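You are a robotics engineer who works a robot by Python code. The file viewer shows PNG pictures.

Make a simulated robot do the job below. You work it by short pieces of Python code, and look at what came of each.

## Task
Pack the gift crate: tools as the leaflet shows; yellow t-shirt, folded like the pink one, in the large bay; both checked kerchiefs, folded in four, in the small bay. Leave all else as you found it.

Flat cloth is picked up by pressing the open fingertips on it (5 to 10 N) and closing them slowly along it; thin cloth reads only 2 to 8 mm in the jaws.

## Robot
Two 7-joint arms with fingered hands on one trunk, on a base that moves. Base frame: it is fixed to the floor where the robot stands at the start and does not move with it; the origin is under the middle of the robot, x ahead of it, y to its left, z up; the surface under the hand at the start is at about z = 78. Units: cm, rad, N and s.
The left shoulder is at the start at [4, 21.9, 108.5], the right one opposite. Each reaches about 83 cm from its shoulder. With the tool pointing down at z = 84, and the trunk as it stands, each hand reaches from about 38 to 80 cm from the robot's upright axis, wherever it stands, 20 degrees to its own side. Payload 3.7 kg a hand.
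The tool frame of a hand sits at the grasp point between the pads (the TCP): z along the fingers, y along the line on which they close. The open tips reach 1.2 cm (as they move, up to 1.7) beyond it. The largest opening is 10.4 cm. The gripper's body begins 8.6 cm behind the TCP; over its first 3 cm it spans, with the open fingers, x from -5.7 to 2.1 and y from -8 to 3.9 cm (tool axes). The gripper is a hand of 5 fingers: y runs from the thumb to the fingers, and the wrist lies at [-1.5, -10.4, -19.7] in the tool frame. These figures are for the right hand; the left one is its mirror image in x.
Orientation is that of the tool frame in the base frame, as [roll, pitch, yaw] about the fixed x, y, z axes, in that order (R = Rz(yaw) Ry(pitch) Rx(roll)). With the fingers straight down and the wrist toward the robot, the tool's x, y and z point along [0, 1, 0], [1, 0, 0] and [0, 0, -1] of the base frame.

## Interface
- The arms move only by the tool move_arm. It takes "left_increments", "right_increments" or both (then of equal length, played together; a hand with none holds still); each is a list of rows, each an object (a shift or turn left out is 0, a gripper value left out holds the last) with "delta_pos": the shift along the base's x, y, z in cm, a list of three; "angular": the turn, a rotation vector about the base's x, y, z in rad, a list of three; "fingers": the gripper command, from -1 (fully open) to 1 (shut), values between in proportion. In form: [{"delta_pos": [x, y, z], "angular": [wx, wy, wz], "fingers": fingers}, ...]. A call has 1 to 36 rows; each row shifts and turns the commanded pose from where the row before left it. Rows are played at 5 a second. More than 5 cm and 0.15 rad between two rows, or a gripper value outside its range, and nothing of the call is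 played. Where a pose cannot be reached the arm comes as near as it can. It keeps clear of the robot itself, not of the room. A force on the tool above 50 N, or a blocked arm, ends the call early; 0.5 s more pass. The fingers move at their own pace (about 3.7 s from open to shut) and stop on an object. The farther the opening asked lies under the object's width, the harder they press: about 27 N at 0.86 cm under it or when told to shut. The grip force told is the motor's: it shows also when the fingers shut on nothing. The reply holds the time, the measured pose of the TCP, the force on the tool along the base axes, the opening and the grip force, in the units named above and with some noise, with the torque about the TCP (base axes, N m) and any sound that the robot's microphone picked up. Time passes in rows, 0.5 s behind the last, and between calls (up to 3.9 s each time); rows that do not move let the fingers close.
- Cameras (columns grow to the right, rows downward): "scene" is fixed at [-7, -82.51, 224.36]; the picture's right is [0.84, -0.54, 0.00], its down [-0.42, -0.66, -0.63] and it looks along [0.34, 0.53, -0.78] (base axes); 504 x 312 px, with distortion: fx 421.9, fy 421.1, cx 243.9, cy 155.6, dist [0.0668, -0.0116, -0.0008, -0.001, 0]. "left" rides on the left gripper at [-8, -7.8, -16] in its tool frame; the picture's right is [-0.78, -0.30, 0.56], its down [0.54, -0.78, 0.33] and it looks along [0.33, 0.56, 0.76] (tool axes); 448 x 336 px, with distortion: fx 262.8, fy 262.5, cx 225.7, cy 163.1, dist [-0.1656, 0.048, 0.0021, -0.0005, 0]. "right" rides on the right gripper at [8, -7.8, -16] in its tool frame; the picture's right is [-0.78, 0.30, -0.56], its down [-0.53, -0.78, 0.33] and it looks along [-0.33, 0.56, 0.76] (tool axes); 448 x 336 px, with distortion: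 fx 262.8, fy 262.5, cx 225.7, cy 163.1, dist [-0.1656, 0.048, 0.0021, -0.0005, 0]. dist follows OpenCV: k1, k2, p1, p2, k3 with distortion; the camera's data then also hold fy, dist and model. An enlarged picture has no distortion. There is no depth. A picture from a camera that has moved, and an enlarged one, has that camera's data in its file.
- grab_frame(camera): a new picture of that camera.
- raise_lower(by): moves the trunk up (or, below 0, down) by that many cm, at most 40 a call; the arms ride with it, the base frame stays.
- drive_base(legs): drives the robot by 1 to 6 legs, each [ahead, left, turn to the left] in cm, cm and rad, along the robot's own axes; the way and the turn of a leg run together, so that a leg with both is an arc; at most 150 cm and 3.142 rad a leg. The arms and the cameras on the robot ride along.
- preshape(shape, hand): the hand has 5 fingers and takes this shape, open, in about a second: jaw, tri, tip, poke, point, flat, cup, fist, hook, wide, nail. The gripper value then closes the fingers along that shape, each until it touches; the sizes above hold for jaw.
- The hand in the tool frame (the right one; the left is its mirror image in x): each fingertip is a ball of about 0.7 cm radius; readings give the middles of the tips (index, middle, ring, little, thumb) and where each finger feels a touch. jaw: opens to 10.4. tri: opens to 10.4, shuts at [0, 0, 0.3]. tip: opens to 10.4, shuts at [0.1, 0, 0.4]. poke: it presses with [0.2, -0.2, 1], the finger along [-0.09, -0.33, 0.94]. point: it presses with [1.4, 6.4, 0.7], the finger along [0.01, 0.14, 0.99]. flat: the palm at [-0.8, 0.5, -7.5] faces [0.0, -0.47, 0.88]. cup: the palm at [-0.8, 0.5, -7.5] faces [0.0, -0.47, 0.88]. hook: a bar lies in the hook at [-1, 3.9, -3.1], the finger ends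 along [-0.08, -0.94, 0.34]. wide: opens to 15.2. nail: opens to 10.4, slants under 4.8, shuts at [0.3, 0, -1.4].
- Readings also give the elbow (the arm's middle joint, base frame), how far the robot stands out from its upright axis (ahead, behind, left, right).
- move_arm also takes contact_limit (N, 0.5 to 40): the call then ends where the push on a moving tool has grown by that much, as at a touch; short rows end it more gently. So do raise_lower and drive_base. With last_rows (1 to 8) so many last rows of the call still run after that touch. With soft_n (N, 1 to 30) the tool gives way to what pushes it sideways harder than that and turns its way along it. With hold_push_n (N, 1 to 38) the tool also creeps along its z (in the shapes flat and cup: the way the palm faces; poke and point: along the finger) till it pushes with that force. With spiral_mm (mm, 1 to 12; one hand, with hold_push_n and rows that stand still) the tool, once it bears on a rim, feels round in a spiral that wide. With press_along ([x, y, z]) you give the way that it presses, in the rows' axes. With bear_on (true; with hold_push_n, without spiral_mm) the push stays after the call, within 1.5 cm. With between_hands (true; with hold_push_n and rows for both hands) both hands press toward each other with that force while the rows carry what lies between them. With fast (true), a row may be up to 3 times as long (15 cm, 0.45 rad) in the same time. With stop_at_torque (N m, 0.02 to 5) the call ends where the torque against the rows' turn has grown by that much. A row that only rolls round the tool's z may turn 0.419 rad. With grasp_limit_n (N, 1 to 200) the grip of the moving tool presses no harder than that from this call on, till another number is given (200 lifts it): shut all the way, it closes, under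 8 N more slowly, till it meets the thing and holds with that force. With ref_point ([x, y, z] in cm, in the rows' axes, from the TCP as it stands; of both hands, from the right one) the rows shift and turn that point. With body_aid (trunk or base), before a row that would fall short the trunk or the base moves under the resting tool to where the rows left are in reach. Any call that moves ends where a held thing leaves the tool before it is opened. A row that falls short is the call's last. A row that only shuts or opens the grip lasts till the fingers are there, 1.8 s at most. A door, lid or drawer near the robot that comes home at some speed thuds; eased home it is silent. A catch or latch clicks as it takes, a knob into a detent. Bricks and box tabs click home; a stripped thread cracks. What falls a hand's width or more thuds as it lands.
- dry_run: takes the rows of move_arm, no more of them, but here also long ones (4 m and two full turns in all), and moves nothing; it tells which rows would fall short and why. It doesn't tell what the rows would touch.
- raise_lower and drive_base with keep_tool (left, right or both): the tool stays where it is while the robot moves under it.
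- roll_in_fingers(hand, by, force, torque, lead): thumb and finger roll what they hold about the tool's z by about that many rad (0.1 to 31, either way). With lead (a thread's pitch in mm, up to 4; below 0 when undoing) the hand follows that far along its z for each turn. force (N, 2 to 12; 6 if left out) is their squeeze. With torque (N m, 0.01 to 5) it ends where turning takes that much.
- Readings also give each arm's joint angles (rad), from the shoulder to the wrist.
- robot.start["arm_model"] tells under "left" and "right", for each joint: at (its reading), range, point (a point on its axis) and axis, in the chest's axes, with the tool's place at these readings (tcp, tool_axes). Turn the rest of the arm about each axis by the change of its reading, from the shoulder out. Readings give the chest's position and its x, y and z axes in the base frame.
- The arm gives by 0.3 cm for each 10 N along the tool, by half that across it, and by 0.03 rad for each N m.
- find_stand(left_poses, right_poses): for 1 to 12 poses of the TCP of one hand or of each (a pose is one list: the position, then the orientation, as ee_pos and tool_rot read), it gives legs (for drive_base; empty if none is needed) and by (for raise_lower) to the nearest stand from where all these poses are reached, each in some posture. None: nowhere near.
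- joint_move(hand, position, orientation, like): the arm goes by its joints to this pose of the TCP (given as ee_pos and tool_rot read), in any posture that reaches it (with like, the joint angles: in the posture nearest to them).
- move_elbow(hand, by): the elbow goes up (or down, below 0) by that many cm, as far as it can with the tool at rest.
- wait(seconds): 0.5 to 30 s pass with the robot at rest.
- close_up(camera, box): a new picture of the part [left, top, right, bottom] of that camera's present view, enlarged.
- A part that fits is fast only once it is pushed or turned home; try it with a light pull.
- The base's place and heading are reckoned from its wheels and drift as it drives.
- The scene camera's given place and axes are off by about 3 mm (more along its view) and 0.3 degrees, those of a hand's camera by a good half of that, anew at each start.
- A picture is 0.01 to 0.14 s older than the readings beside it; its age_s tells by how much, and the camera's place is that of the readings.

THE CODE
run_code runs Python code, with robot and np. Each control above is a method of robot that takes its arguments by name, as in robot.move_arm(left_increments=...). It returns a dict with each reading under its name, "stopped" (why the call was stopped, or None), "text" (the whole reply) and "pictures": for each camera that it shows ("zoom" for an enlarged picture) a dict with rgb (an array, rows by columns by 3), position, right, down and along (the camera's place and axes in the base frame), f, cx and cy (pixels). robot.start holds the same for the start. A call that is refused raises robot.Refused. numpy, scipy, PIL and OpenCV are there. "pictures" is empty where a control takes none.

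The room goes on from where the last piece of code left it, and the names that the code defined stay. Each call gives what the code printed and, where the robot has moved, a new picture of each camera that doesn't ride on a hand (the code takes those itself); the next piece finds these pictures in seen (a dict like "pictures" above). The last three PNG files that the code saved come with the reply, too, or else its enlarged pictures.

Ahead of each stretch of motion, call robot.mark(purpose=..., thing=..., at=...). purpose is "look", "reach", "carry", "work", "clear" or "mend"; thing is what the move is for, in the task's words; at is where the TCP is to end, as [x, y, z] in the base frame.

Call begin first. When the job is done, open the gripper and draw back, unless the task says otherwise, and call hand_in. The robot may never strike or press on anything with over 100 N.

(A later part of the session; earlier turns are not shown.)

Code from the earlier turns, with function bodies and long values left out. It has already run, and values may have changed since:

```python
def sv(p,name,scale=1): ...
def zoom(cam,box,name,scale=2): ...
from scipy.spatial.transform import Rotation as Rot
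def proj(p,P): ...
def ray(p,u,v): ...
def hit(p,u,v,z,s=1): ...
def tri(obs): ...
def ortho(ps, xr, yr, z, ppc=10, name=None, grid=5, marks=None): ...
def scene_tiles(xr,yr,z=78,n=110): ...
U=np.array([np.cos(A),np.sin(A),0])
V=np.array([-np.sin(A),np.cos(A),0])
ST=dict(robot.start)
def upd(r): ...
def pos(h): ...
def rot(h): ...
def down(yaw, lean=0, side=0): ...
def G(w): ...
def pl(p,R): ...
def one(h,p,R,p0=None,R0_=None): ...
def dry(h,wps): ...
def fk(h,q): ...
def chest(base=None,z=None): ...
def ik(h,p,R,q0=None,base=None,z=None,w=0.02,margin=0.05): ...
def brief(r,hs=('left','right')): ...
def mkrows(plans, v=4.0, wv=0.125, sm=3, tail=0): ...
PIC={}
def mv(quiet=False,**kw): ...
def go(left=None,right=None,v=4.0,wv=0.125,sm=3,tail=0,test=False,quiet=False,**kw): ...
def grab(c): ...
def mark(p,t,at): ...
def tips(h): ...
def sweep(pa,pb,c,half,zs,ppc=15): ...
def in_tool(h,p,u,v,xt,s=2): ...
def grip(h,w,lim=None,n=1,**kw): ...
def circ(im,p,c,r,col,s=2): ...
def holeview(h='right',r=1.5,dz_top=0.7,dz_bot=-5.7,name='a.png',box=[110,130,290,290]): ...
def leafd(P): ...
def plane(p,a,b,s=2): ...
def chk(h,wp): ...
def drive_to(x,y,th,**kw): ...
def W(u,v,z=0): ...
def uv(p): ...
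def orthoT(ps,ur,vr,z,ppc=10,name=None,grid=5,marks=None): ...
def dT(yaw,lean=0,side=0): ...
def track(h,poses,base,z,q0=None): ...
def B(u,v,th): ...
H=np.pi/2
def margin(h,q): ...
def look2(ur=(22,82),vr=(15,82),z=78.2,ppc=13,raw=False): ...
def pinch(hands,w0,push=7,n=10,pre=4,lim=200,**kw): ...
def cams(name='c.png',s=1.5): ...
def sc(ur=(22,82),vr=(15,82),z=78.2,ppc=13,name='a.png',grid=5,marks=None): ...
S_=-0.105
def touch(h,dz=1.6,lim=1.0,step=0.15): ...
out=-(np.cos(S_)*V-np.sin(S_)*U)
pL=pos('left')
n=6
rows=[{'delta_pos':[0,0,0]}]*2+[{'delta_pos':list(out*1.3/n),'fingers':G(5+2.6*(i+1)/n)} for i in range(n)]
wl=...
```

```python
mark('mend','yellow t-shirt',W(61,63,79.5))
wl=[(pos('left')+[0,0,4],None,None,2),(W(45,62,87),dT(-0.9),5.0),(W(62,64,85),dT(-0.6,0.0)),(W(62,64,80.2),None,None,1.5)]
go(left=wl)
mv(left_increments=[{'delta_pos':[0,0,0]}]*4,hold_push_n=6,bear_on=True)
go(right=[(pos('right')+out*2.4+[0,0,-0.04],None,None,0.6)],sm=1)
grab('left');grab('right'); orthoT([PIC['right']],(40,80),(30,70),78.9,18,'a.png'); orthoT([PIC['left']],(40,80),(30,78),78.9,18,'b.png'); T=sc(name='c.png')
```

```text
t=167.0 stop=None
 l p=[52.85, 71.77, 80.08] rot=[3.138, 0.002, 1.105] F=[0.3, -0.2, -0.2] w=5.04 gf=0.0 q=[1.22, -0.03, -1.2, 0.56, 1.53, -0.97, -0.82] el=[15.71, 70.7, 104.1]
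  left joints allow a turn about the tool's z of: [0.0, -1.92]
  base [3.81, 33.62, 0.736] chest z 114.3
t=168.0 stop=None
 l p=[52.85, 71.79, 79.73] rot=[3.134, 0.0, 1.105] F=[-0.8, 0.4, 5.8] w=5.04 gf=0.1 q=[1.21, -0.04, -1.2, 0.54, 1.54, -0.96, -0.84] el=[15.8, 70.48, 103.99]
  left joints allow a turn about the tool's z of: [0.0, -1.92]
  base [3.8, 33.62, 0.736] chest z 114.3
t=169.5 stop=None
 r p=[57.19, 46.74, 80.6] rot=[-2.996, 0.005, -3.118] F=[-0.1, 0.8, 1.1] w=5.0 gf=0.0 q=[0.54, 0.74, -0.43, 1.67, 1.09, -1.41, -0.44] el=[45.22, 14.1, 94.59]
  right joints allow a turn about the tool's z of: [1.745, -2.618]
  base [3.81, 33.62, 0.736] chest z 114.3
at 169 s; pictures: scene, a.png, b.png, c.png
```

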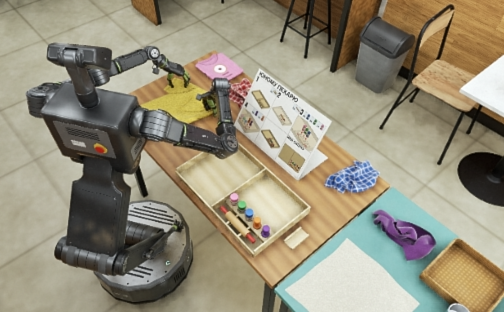

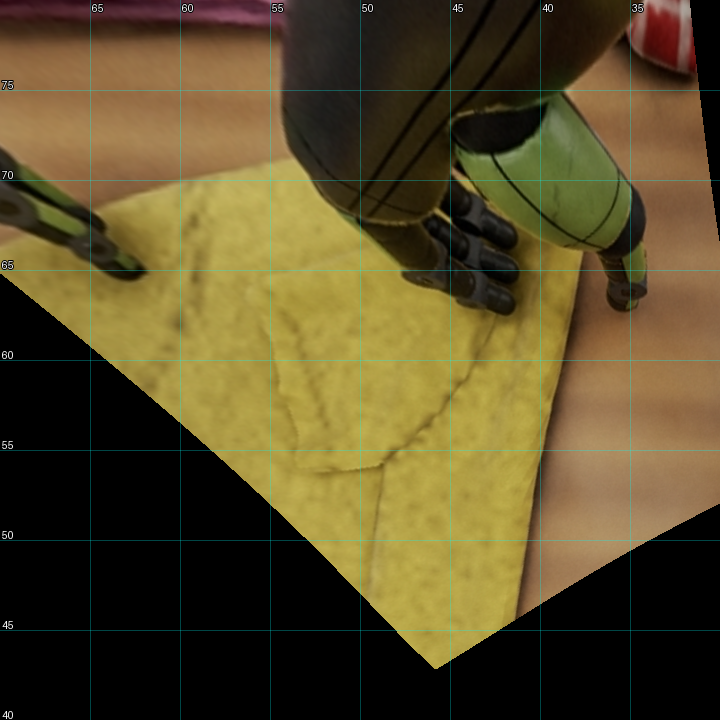

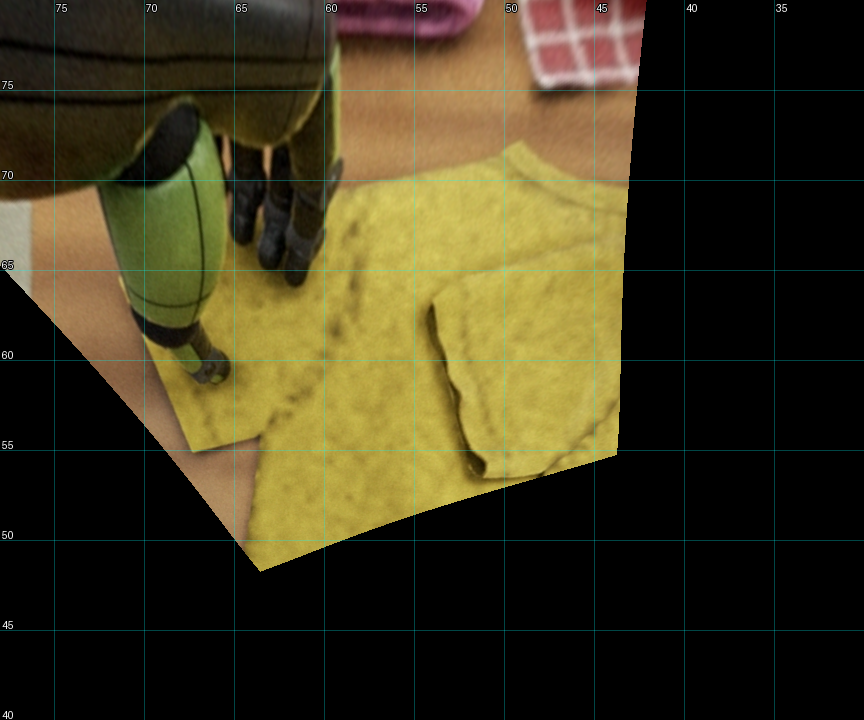

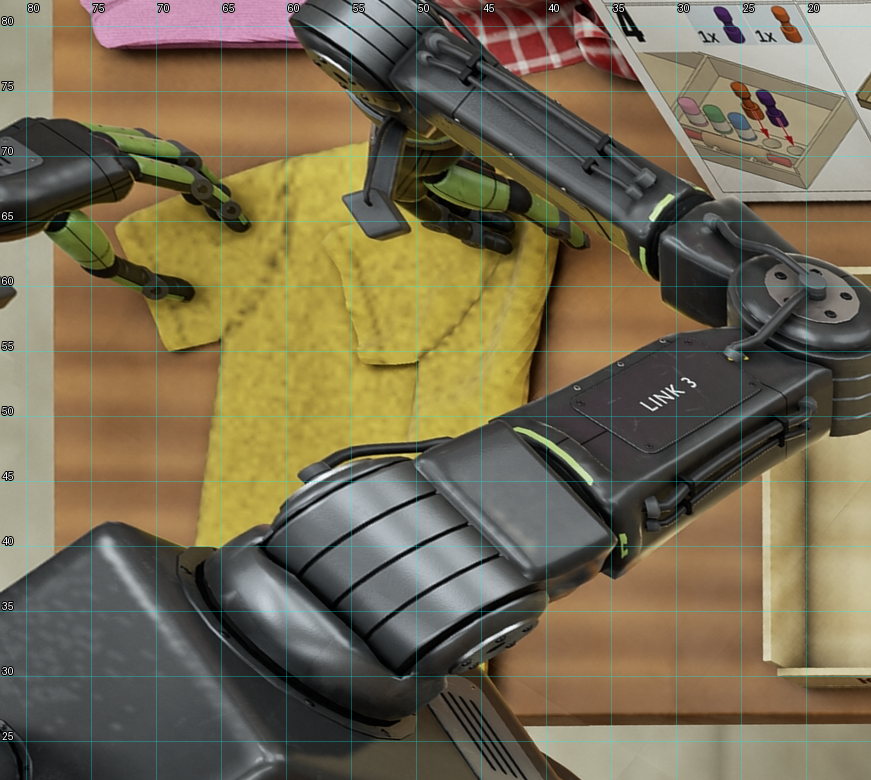

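```python
go(right=[(pos('right')+out*1.7,None,None,0.6)],sm=1,quiet=True)
mark('reach','yellow t-shirt',W(61,68,79.5))
wl=[(pos('left')+[0,0,4],None,None,2),(W(48,68,88),dT(-0.9)),(W(32,66,90),dT(-H+S_)),(W(32,65,89),None)]
wr=[(pos('right')+[0,0,3.5],None,None,2),(W(61,43,87),dT(H+S_)),(W(60,50,91),dT(H+S_)),(W(60,55,91),dT(H-0.2))]
go(left=wl,right=wr)
Pl,Pr=look2(vr=(25,82)); T=sc(vr=(25,82),name='c.png')
```

```text
t=175.0 stop=None
 l p=[22.9, 68.72, 88.68] rot=[-3.14, -0.004, 0.031] F=[0.1, -0.5, 0.1] w=5.04 gf=0.1 q=[1.11, 0.74, -1.13, 1.76, 1.88, -1.57, -1.3] el=[-4.99, 82.52, 104.2]
 r p=[52.05, 62.6, 90.99] rot=[-3.14, -0.002, 3.077] F=[0.1, 0.1, 0.3] w=5.04 gf=0.1 q=[0.87, 0.42, -0.57, 1.62, 0.92, -1.48, -0.1] el=[46.49, 27.1, 96.59]
  left joints allow a turn about the tool's z of: [2.094, -3.665] | right joints allow a turn about the tool's z of: [1.396, -1.745]
  base [3.81, 33.62, 0.736] chest z 114.3
at 175 s; pictures: scene, a.png, b.png, c.png
```

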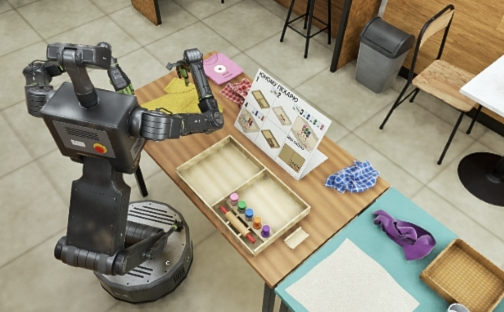

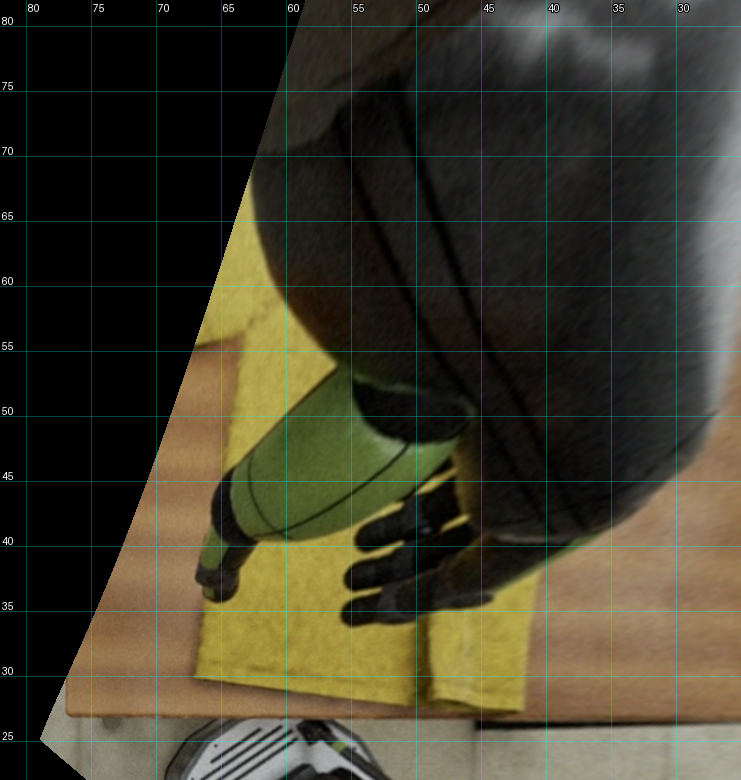

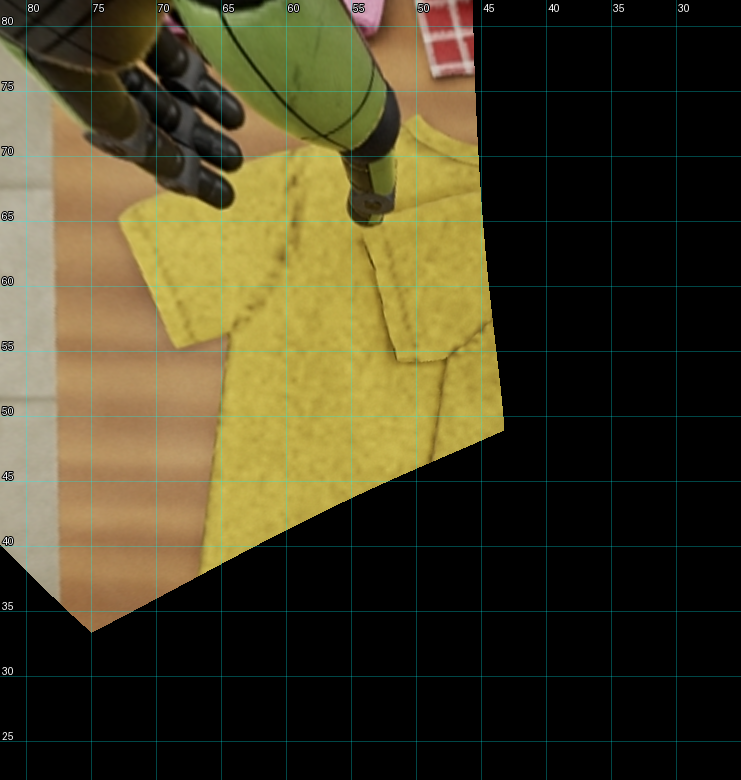

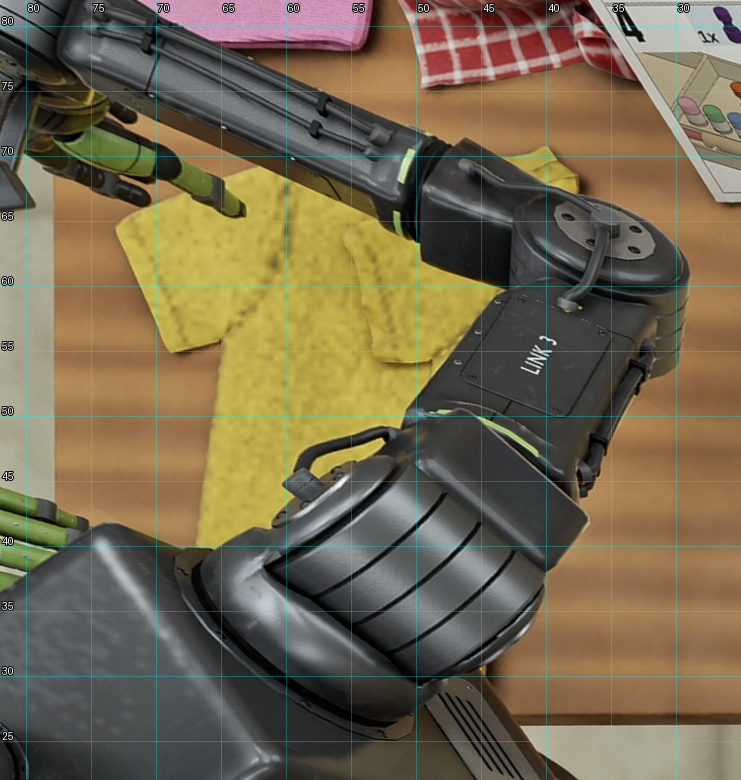

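```python
def pinch2(shift,w0,push=7,n=8,pre=4,lim=200):
    kw={}
    for h,s in shift.items():
        s=np.asarray(s,float)
        kw[h+'_increments']=[{'delta_pos':[0,0,0]}]*pre+[{'delta_pos':[float(x) for x in s/n],'fingers':G(w0*(1-(i+1)/n))} for i in range(n)]+[{'delta_pos':[0,0,0],'fingers':1}]*2
    r=mv(**kw,hold_push_n=push,grasp_limit_n=lim)
    for h in shift: print(h,uv(pos(h)),'tips z',tips(h)[:,2])
    return r
mark('reach','yellow t-shirt',W(62,68.9,79.6))
go(left=[(W(32.2,64.7,84),dT(-H+S_),3.2),(W(32.2,64.7,79.9),None,None,1.5)],right=[(W(62,68.9,85),dT(H),3.2),(W(62,68.9,80.1),None,None,1.5)],sm=2)
pinch2({'left':out*1.4,'right':-V*1.4},3.2)
zoom('left',[140,130,330,300],'a.png');zoom('right',[110,110,310,300],'b.png'); T=sc(vr=(25,82),name='c.png')
```

```text
t=177.4 stop=None
 l p=[23.14, 68.57, 79.87] rot=[-3.138, 0.003, 0.031] F=[-0.1, -0.4, -0.1] w=3.11 gf=0.1 q=[0.98, 0.7, -1.22, 1.66, 1.76, -1.46, -1.43] el=[-5.0, 81.1, 100.92]
 r p=[52.17, 76.66, 80.1] rot=[-3.138, 0.0, -3.009] F=[-0.2, 0.2, 1.0] w=3.33 gf=0.0 q=[1.07, -0.0, -0.67, 0.65, 0.95, -1.08, -0.67] el=[41.31, 40.31, 100.59]
  left joints allow a turn about the tool's z of: [2.094, -2.793] | right joints allow a turn about the tool's z of: [1.745, -0.175]
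  base [3.8, 33.62, 0.736] chest z 114.4
t=180.9 stop=stopped in row 14 (left hand): the held thing left the tool; the commanded pose is now the measured one
 l p=[23.4, 67.01, 79.5] rot=[3.14, 0.0, 0.031] F=[0.1, 0.7, 7.9] w=0.0 gf=0.0 q=[0.97, 0.68, -1.22, 1.68, 1.74, -1.44, -1.4] el=[-4.7, 80.78, 100.4]
 r p=[52.36, 75.58, 79.98] rot=[3.131, 0.005, -3.005] F=[0.0, -0.1, 2.4] w=0.38 gf=26.1 q=[1.03, 0.04, -0.66, 0.75, 0.95, -1.09, -0.65] el=[41.81, 38.9, 99.3]
  left joints allow a turn about the tool's z of: [2.269, -2.618] | right joints allow a turn about the tool's z of: [1.745, -0.175] | stopped in row 14 (left hand): the held thing left the tool; the commanded pose is now the measured one
  base [3.8, 33.62, 0.736] chest z 114.4
left [32.21 63.25 79.5 ] tips z [79.04 79.17 79.51 80.71 79.81]
right [62.06 67.85 79.98] tips z [79.58 79.75 79.98 81.13 80.21]
at 182 s; pictures: scene, a.png, b.png, c.png
```

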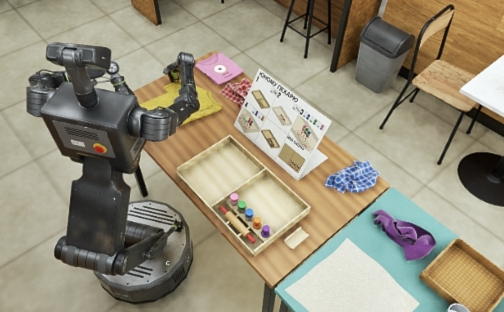

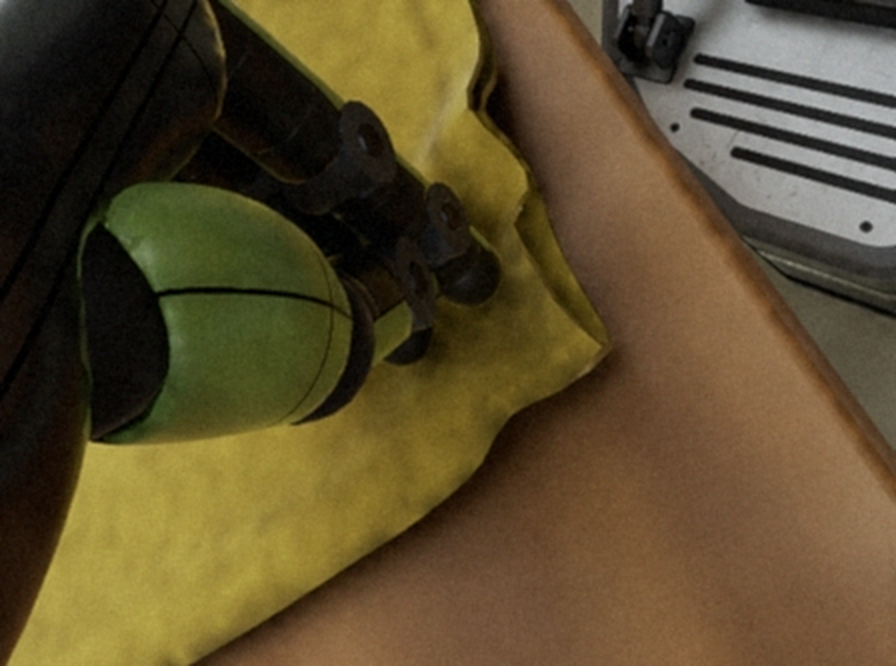

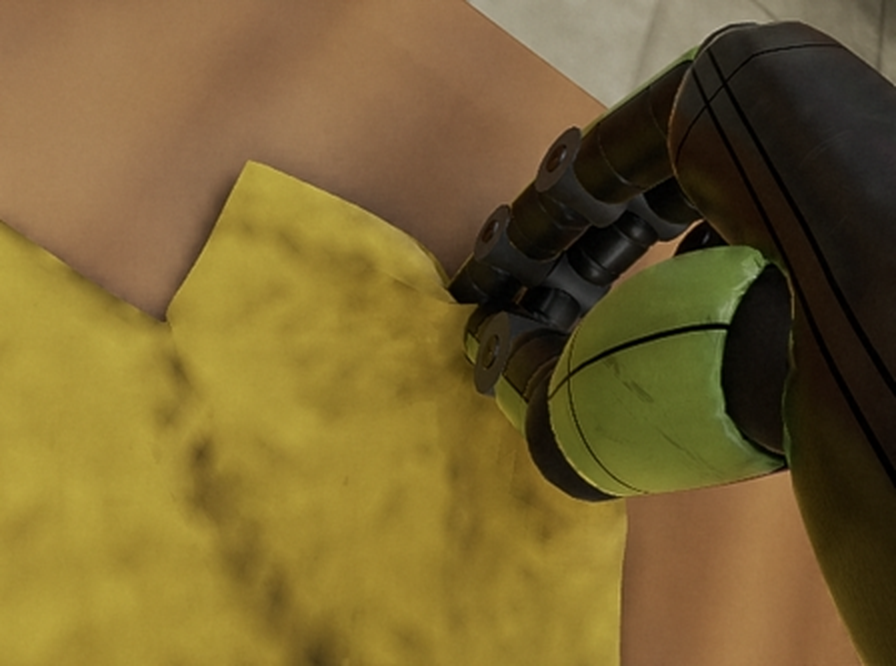

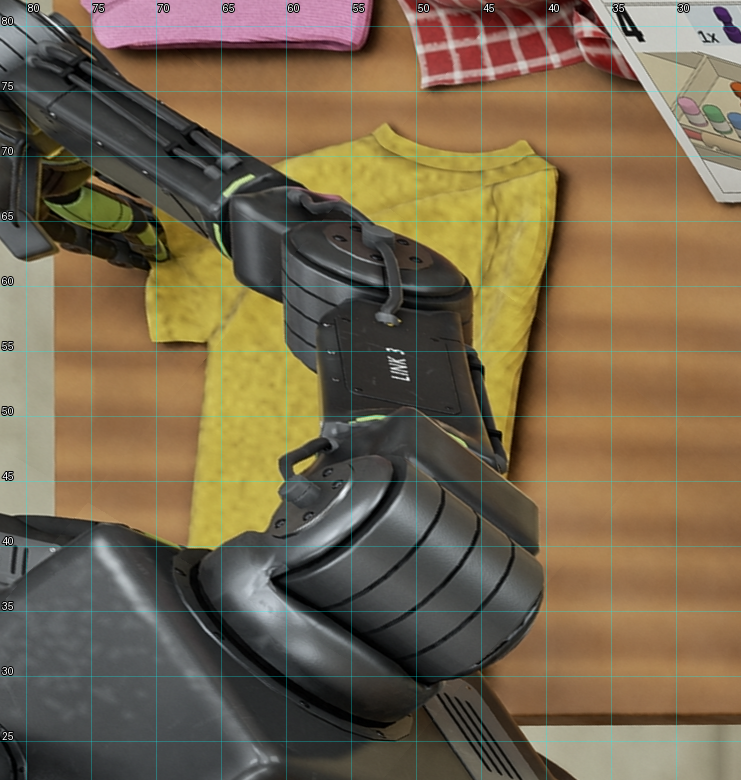

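```python
grab('left'); orthoT([PIC['left']],(22,45),(45,75),78.5,28,'a.png',grid=1)
print(ST['left_fingertips'],ST['right_fingertips'])
```

```text
[[-0.69, 0.26, 0.46], [1.14, 0.31, 0.33], [2.76, 0.01, -0.01], [4.15, 0.17, -1.21], [0.06, 1.11, -0.31]] [[0.64, 0.99, 0.41], [-1.12, 0.8, 0.24], [-2.68, 0.33, 0.02], [-4.27, 0.63, -1.12], [-0.03, 0.26, -0.23]]
at 182 s; pictures: a.png
```

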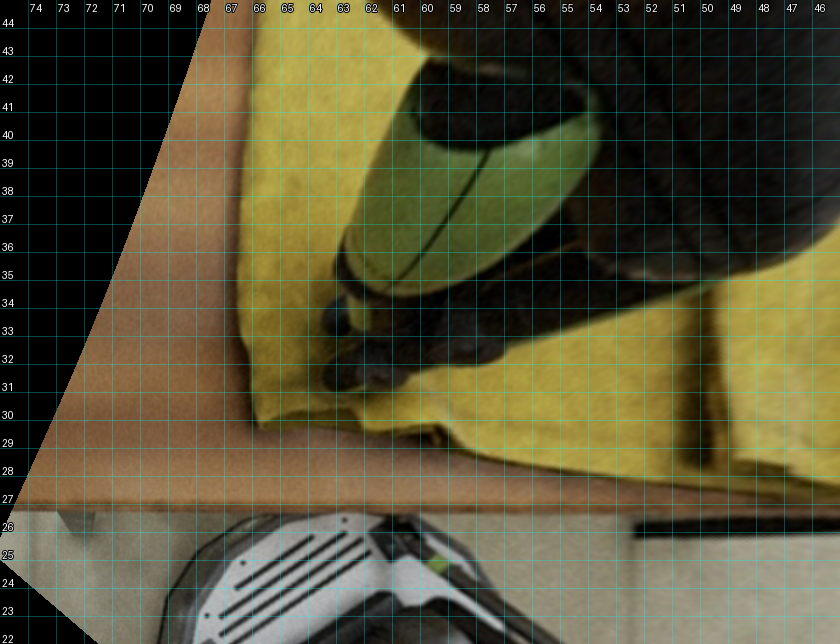

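```python
mark('mend','yellow t-shirt',W(32,63.3,79.4))
go(left=[(W(32.2,63.3,81.0),dT(-H+S_,0.04),4.6,0.5),(W(32.1,63.3,81.0),None,None,0.025),(W(32.1,63.3,79.8),None,None,0.8)],sm=1)
pinch2({'left':out*1.2},4.6,lim=14,n=10)
print(ST['left_fingertips'])
zoom('left',[140,130,330,300],'a.png');grab('left'); orthoT([PIC['left']],(22,45),(38,72),78.5,24,'b.png',grid=1)
```

```text
t=183.9 stop=None
 l p=[23.19, 67.09, 79.65] rot=[3.105, 0.0, 0.03] F=[-0.1, 0.2, 2.4] w=4.41 gf=0.0 q=[0.96, 0.68, -1.2, 1.66, 1.78, -1.45, -1.43] el=[-5.0, 80.82, 100.2]
  left joints allow a turn about the tool's z of: [2.094, -2.793]
  base [3.81, 33.62, 0.736] chest z 114.4
t=187.8 stop=None
 l p=[23.23, 65.95, 79.5] rot=[3.103, -0.002, 0.03] F=[0.4, 1.7, 8.5] w=0.77 gf=14.1 q=[0.95, 0.68, -1.21, 1.69, 1.76, -1.44, -1.4] el=[-4.81, 80.61, 99.88]
  left joints allow a turn about the tool's z of: [2.269, -2.618]
  base [3.8, 33.63, 0.736] chest z 114.4
left [31.89 62.22 79.5 ] tips z [79.13 79.2  79.56 80.79 79.37]
[[-0.46, 0.88, 0.4], [1.11, 1.02, 0.34], [2.67, 0.64, -0.03], [4.32, 0.77, -1.25], [-0.06, -0.6, 0.11]]
at 188 s; pictures: scene, a.png, b.png
```

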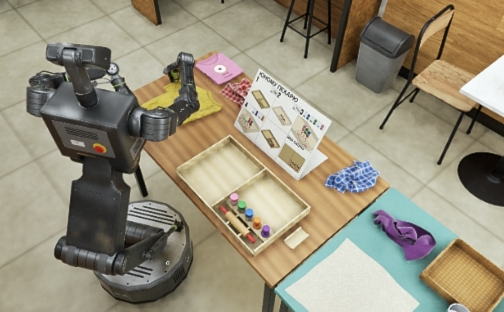

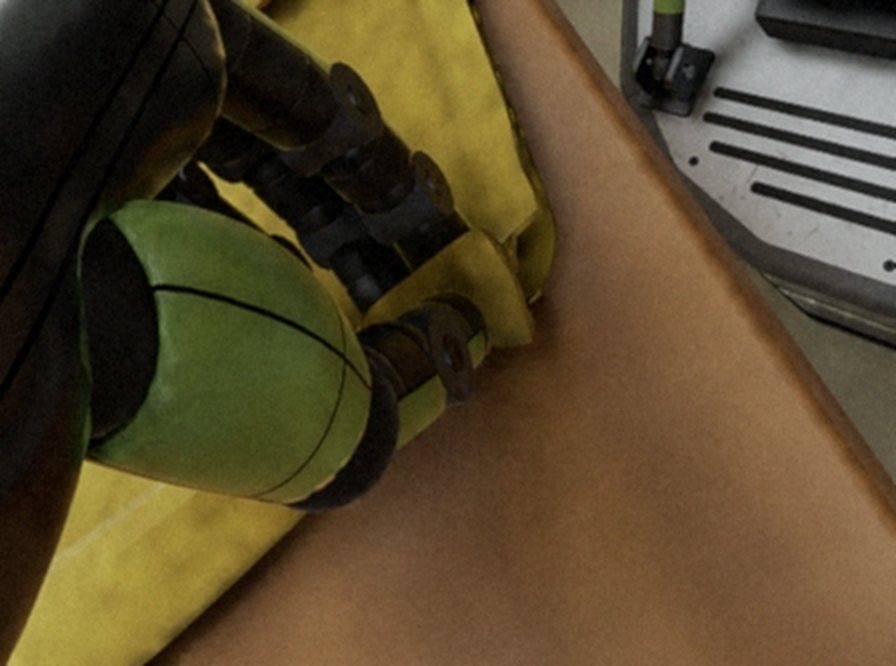

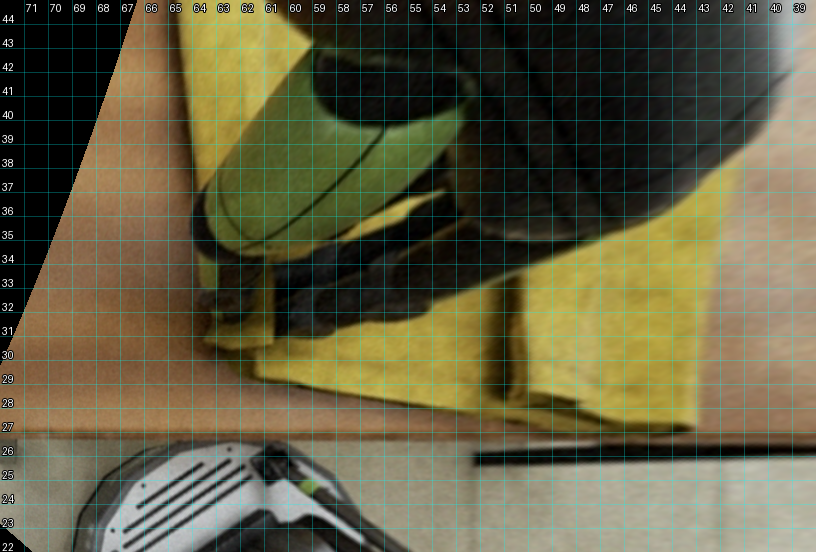

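```python
mark('work','yellow t-shirt',W(58.9,46.8,81))
wl=[(W(31.9,62.0,82),dT(-H+S_,0.0)),(W(31.7,60.5,83.3),dT(-H+S_,-0.2)),(W(31.5,58.7,82.6),dT(-H+S_,-0.4)),(W(31.3,57.7,81.1),dT(-H+S_,-0.5))]
wr=[(W(61.7,65.8,85.5),dT(H,0.05)),(W(60.5,57.5,89),dT(H-0.1,0.15)),(W(59.4,50,85.8),dT(H-0.2,0.25)),(W(58.9,46.8,81.5),dT(H-0.28,0.3))]
go(left=wl,right=wr,v=2.0,grasp_limit_n=16)
grab('left');grab('right'); orthoT([PIC['right']],(40,80),(30,70),79.0,18,'a.png'); zoom('left',[110,100,350,320],'b.png'); T=sc(vr=(25,82),name='c.png')
```

```text
t=192.4 stop=None
 l p=[23.17, 61.33, 80.8] rot=[-2.644, 0.0, 0.027] F=[1.0, -1.5, 1.8] w=0.0 gf=15.7 q=[1.09, 0.49, -1.43, 2.03, 1.25, -1.56, -0.79] el=[1.79, 79.61, 101.2]
 r p=[52.0, 54.26, 81.37] rot=[2.843, 0.003, 2.996] F=[0.0, 0.2, -0.3] w=0.07 gf=16.2 q=[0.26, 0.62, -0.32, 1.89, 0.92, -0.96, -0.27] el=[39.38, 12.48, 89.6]
  left joints allow a turn about the tool's z of: [2.967, -3.142] | right joints allow a turn about the tool's z of: [1.745, -3.142]
  base [3.81, 33.62, 0.736] chest z 114.4
at 193 s; pictures: scene, a.png, b.png, c.png
```

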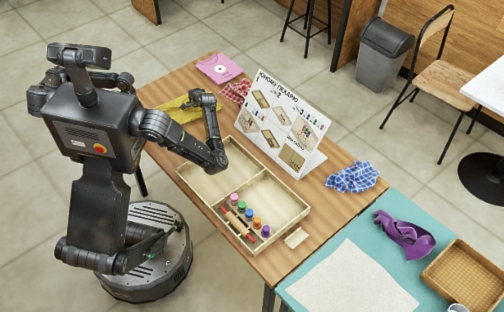

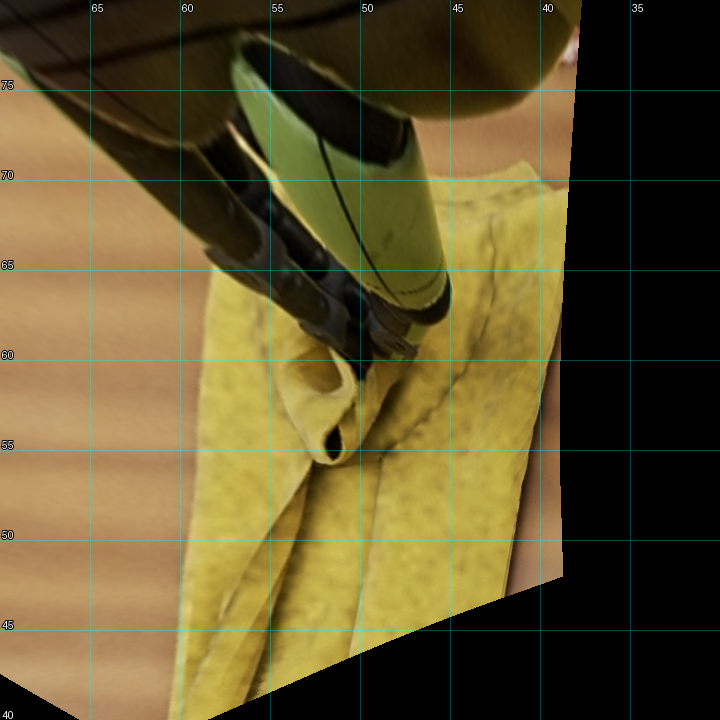

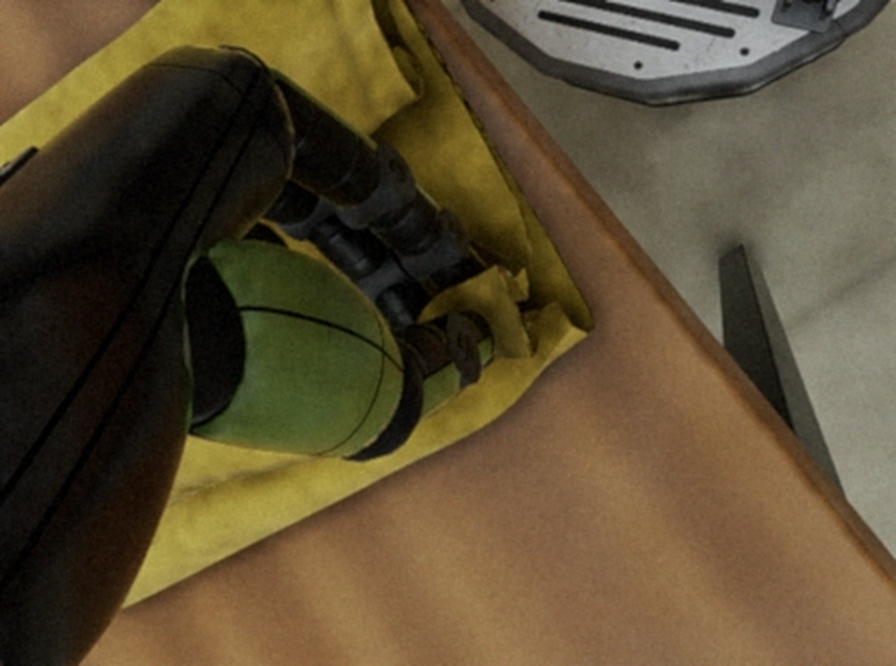

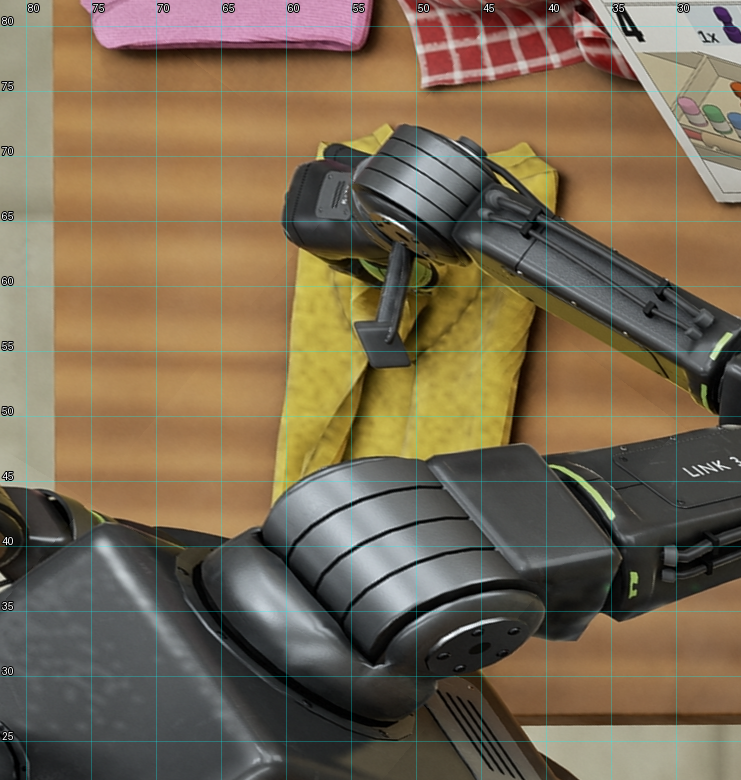

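```python
go(left=[(pos('left')+out*0.6,None,None,0.7)],right=[(pos('right')+out*1.6,None,None,0.7)],sm=1,quiet=True)
mv(left_increments=[{'delta_pos':[0,0,0.15],'fingers':G(2.6)}]*4,right_increments=[{'delta_pos':[0,0,0.15],'fingers':G(2.6)}]*4)
Ya=zoom('left',[130,120,330,290],'a.png');Yb=zoom('right',[60,110,310,330],'b.png'); grab('left'); orthoT([PIC['left']],(22,45),(38,72),78.8,24,'c.png',grid=1)
print([uv(t) for t in tips('left')],[uv(t) for t in tips('right')])
```

```text
t=195.2 stop=None
 l p=[23.28, 60.72, 81.39] rot=[-2.644, 0.0, 0.027] F=[1.0, -1.4, 1.6] w=2.55 gf=0.0 q=[1.09, 0.48, -1.43, 2.04, 1.26, -1.57, -0.77] el=[2.41, 79.5, 101.4]
 r p=[52.13, 52.69, 82.02] rot=[2.843, 0.003, 2.996] F=[0.2, 0.0, -0.3] w=2.76 gf=0.1 q=[0.22, 0.66, -0.28, 1.93, 0.96, -0.97, -0.27] el=[39.51, 10.99, 90.2]
  left joints allow a turn about the tool's z of: [2.967, -3.142] | right joints allow a turn about the tool's z of: [1.745, -3.142]
  base [3.81, 33.62, 0.736] chest z 114.4
[array([30.43, 55.53, 80.16]), array([32.15, 55.26, 80.01]), array([33.86, 54.92, 80.32]), array([35.17, 54.1 , 81.49]), array([31.48, 58.95, 82.15])] [array([58.69, 47.31, 82.22]), array([60.39, 46.93, 82.23]), array([61.98, 46.33, 82.62]), array([63.35, 45.67, 83.93]), array([58.22, 43.36, 81.04])]
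at 195 s; pictures: scene, a.png, b.png, c.png
```

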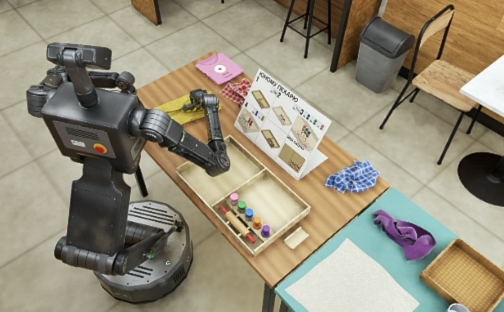

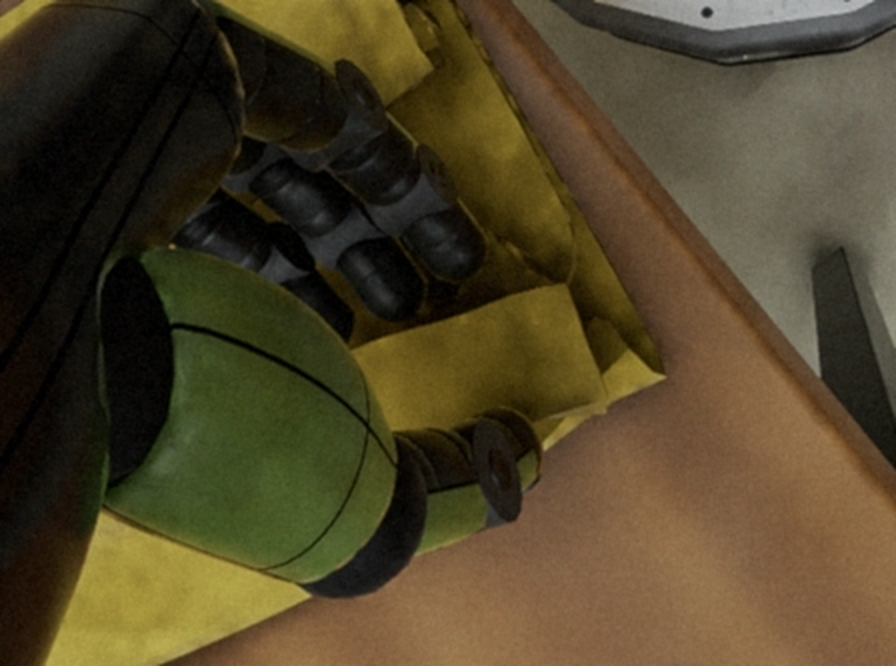

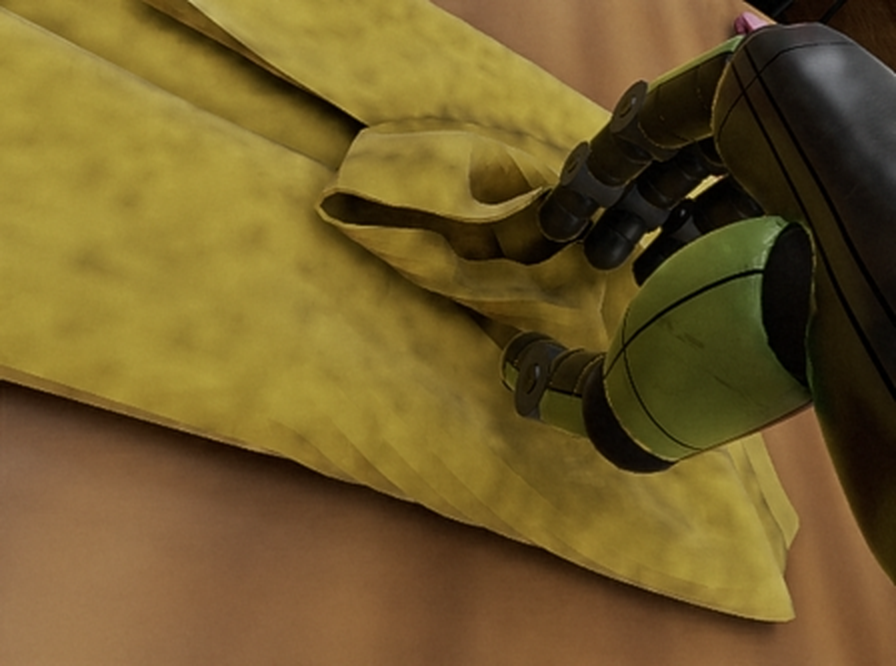

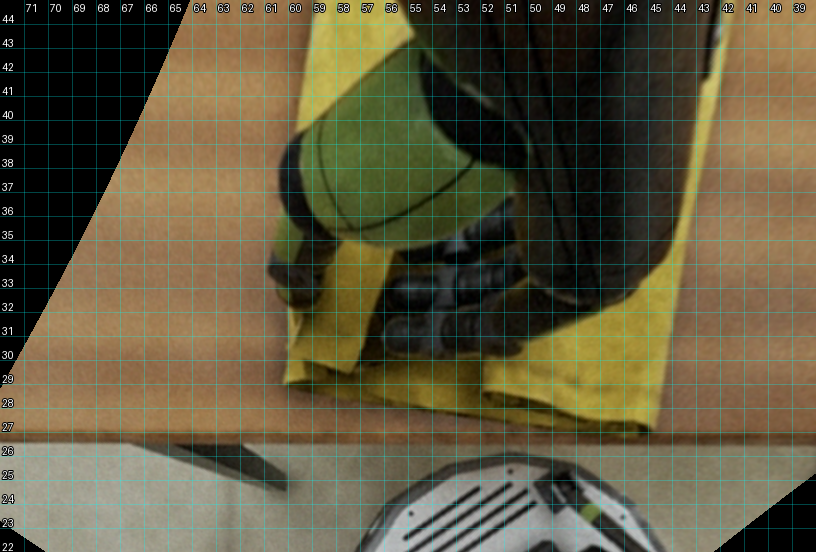

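```python
mark('work','yellow t-shirt',W(58,38,82))
Rr_=dT(H-0.1,-0.15)
wr=[(W(58.6,46.3,83.6),Rr_,4.0,1.0),(W(58.7,47.2,82.0),None,None,1.0),(W(57.9,39.3,81.9),None,None,1.5),(W(57,36,88),dT(H-0.3,0),None,3)]
wl=[(W(31.2,57.2,84),dT(-H+S_,-0.3),4.0),(W(31.2,57.5,86),dT(-H+S_,-0.15)),(W(31.5,58,87),dT(-H+S_,0)),(W(31.5,58,87),None)]
go(left=wl,right=wr,sm=2)
grab('left');grab('right'); orthoT([PIC['right']],(25,80),(30,70),79.2,16,'a.png'); Ya=zoom('left',[150,120,370,300],'b.png'); orthoT([PIC['left']],(22,50),(38,68),78.9,24,'c.png',grid=1)
```

```text
t=198.7 stop=None
 l p=[23.39, 61.77, 86.95] rot=[-3.14, 0.002, 0.029] F=[-0.2, -0.5, -0.2] w=3.71 gf=0.0 q=[1.03, 0.64, -1.14, 1.89, 1.78, -1.5, -1.12] el=[-2.98, 81.21, 101.6]
 r p=[51.58, 43.35, 88.08] rot=[3.134, -0.002, 2.974] F=[-0.3, 0.3, 0.3] w=4.06 gf=0.1 q=[0.3, 0.91, -0.2, 2.13, 1.12, -1.36, -0.05] el=[43.5, 6.9, 96.11]
  left joints allow a turn about the tool's z of: [2.443, -2.269] | right joints allow a turn about the tool's z of: [1.222, -3.316]
  base [3.8, 33.62, 0.736] chest z 114.4
at 199 s; pictures: scene, a.png, b.png, c.png
```

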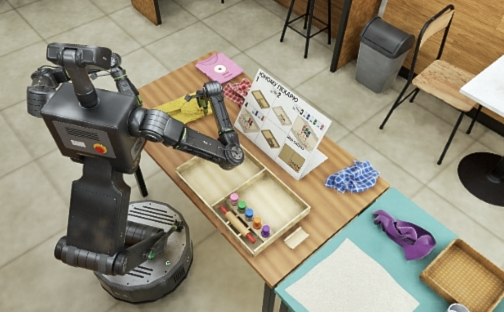

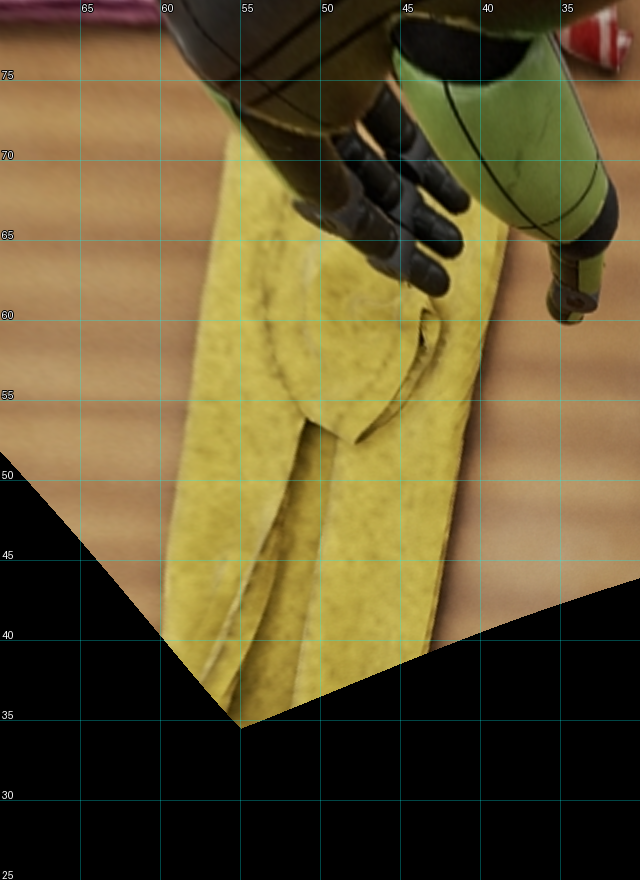

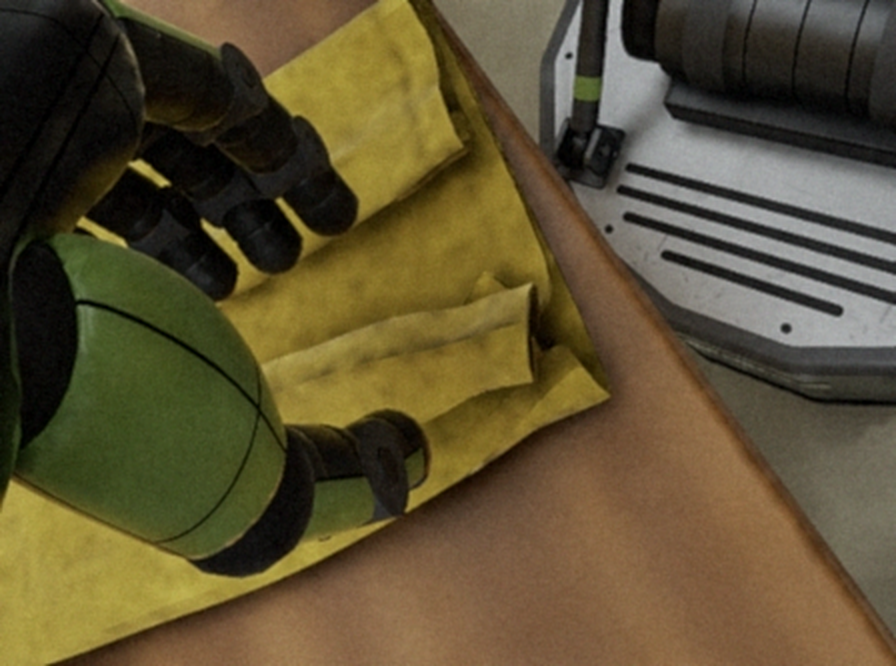

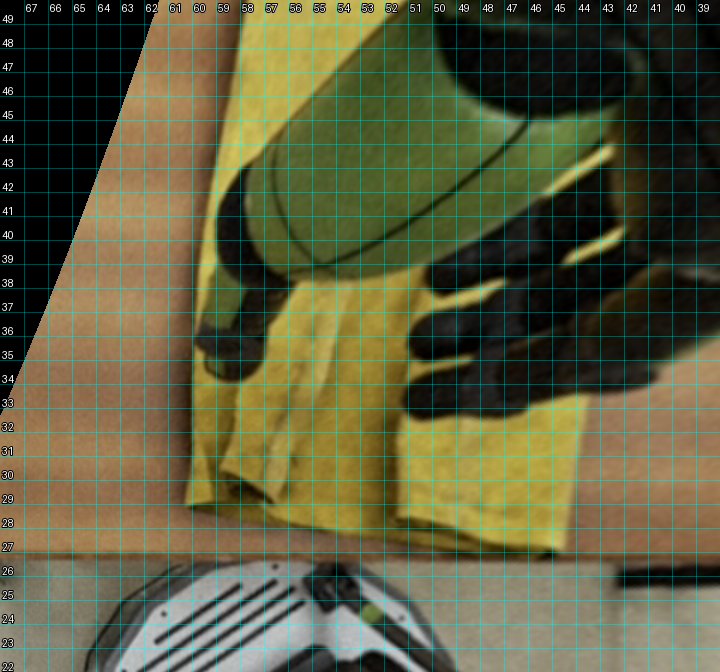

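```python
mark('reach','yellow t-shirt',W(67,47,80))
# end poses relative to the present base, so that the hands ride to above the strip's sides
def rel(f,l,z):
    b=ST['robot x, y, heading']; return np.array([b[0],b[1],0])+Rot.from_euler('z',b[2]).apply([f,l,z])
def relR(yaw,lean=0,side=0): return down(ST['robot x, y, heading'][2]+yaw,lean,side)
go(left=[(pos('left')+[0,0,4],None),(rel(45,18,96),relR(-0.4))],right=[(pos('right')+[0,0,3],None),(rel(45,-18,96),relR(0.4))],quiet=True)
drive_to(*B(-4,58,-0.15))
T=sc(vr=(25,82),name='a.png'); grab('left');grab('right'); orthoT([PIC['left']],(22,82),(25,82),79.0,13,'b.png'); orthoT([PIC['right']],(22,82),(25,82),79.0,13,'c.png')
```

```text
t=206.0 stop=None
 l p=[34.14, 72.7, 96.06] rot=[3.141, 0.0, 1.152] F=[-0.2, -0.1, -0.3] w=3.71 gf=0.0 q=[1.14, 0.98, -1.01, 2.17, 1.07, -1.36, 0.69] el=[11.1, 102.9, 107.5]
 r p=[33.43, 36.72, 95.81] rot=[-3.135, -0.003, 1.955] F=[-0.2, -0.2, 0.7] w=4.06 gf=0.0 q=[0.73, 0.69, -0.44, 2.16, 0.9, -1.72, 0.43] el=[9.7, 14.22, 97.12]
  base [-11.82, 56.46, -0.019] chest z 114.4
at 206 s; pictures: scene, a.png, b.png, c.png
```

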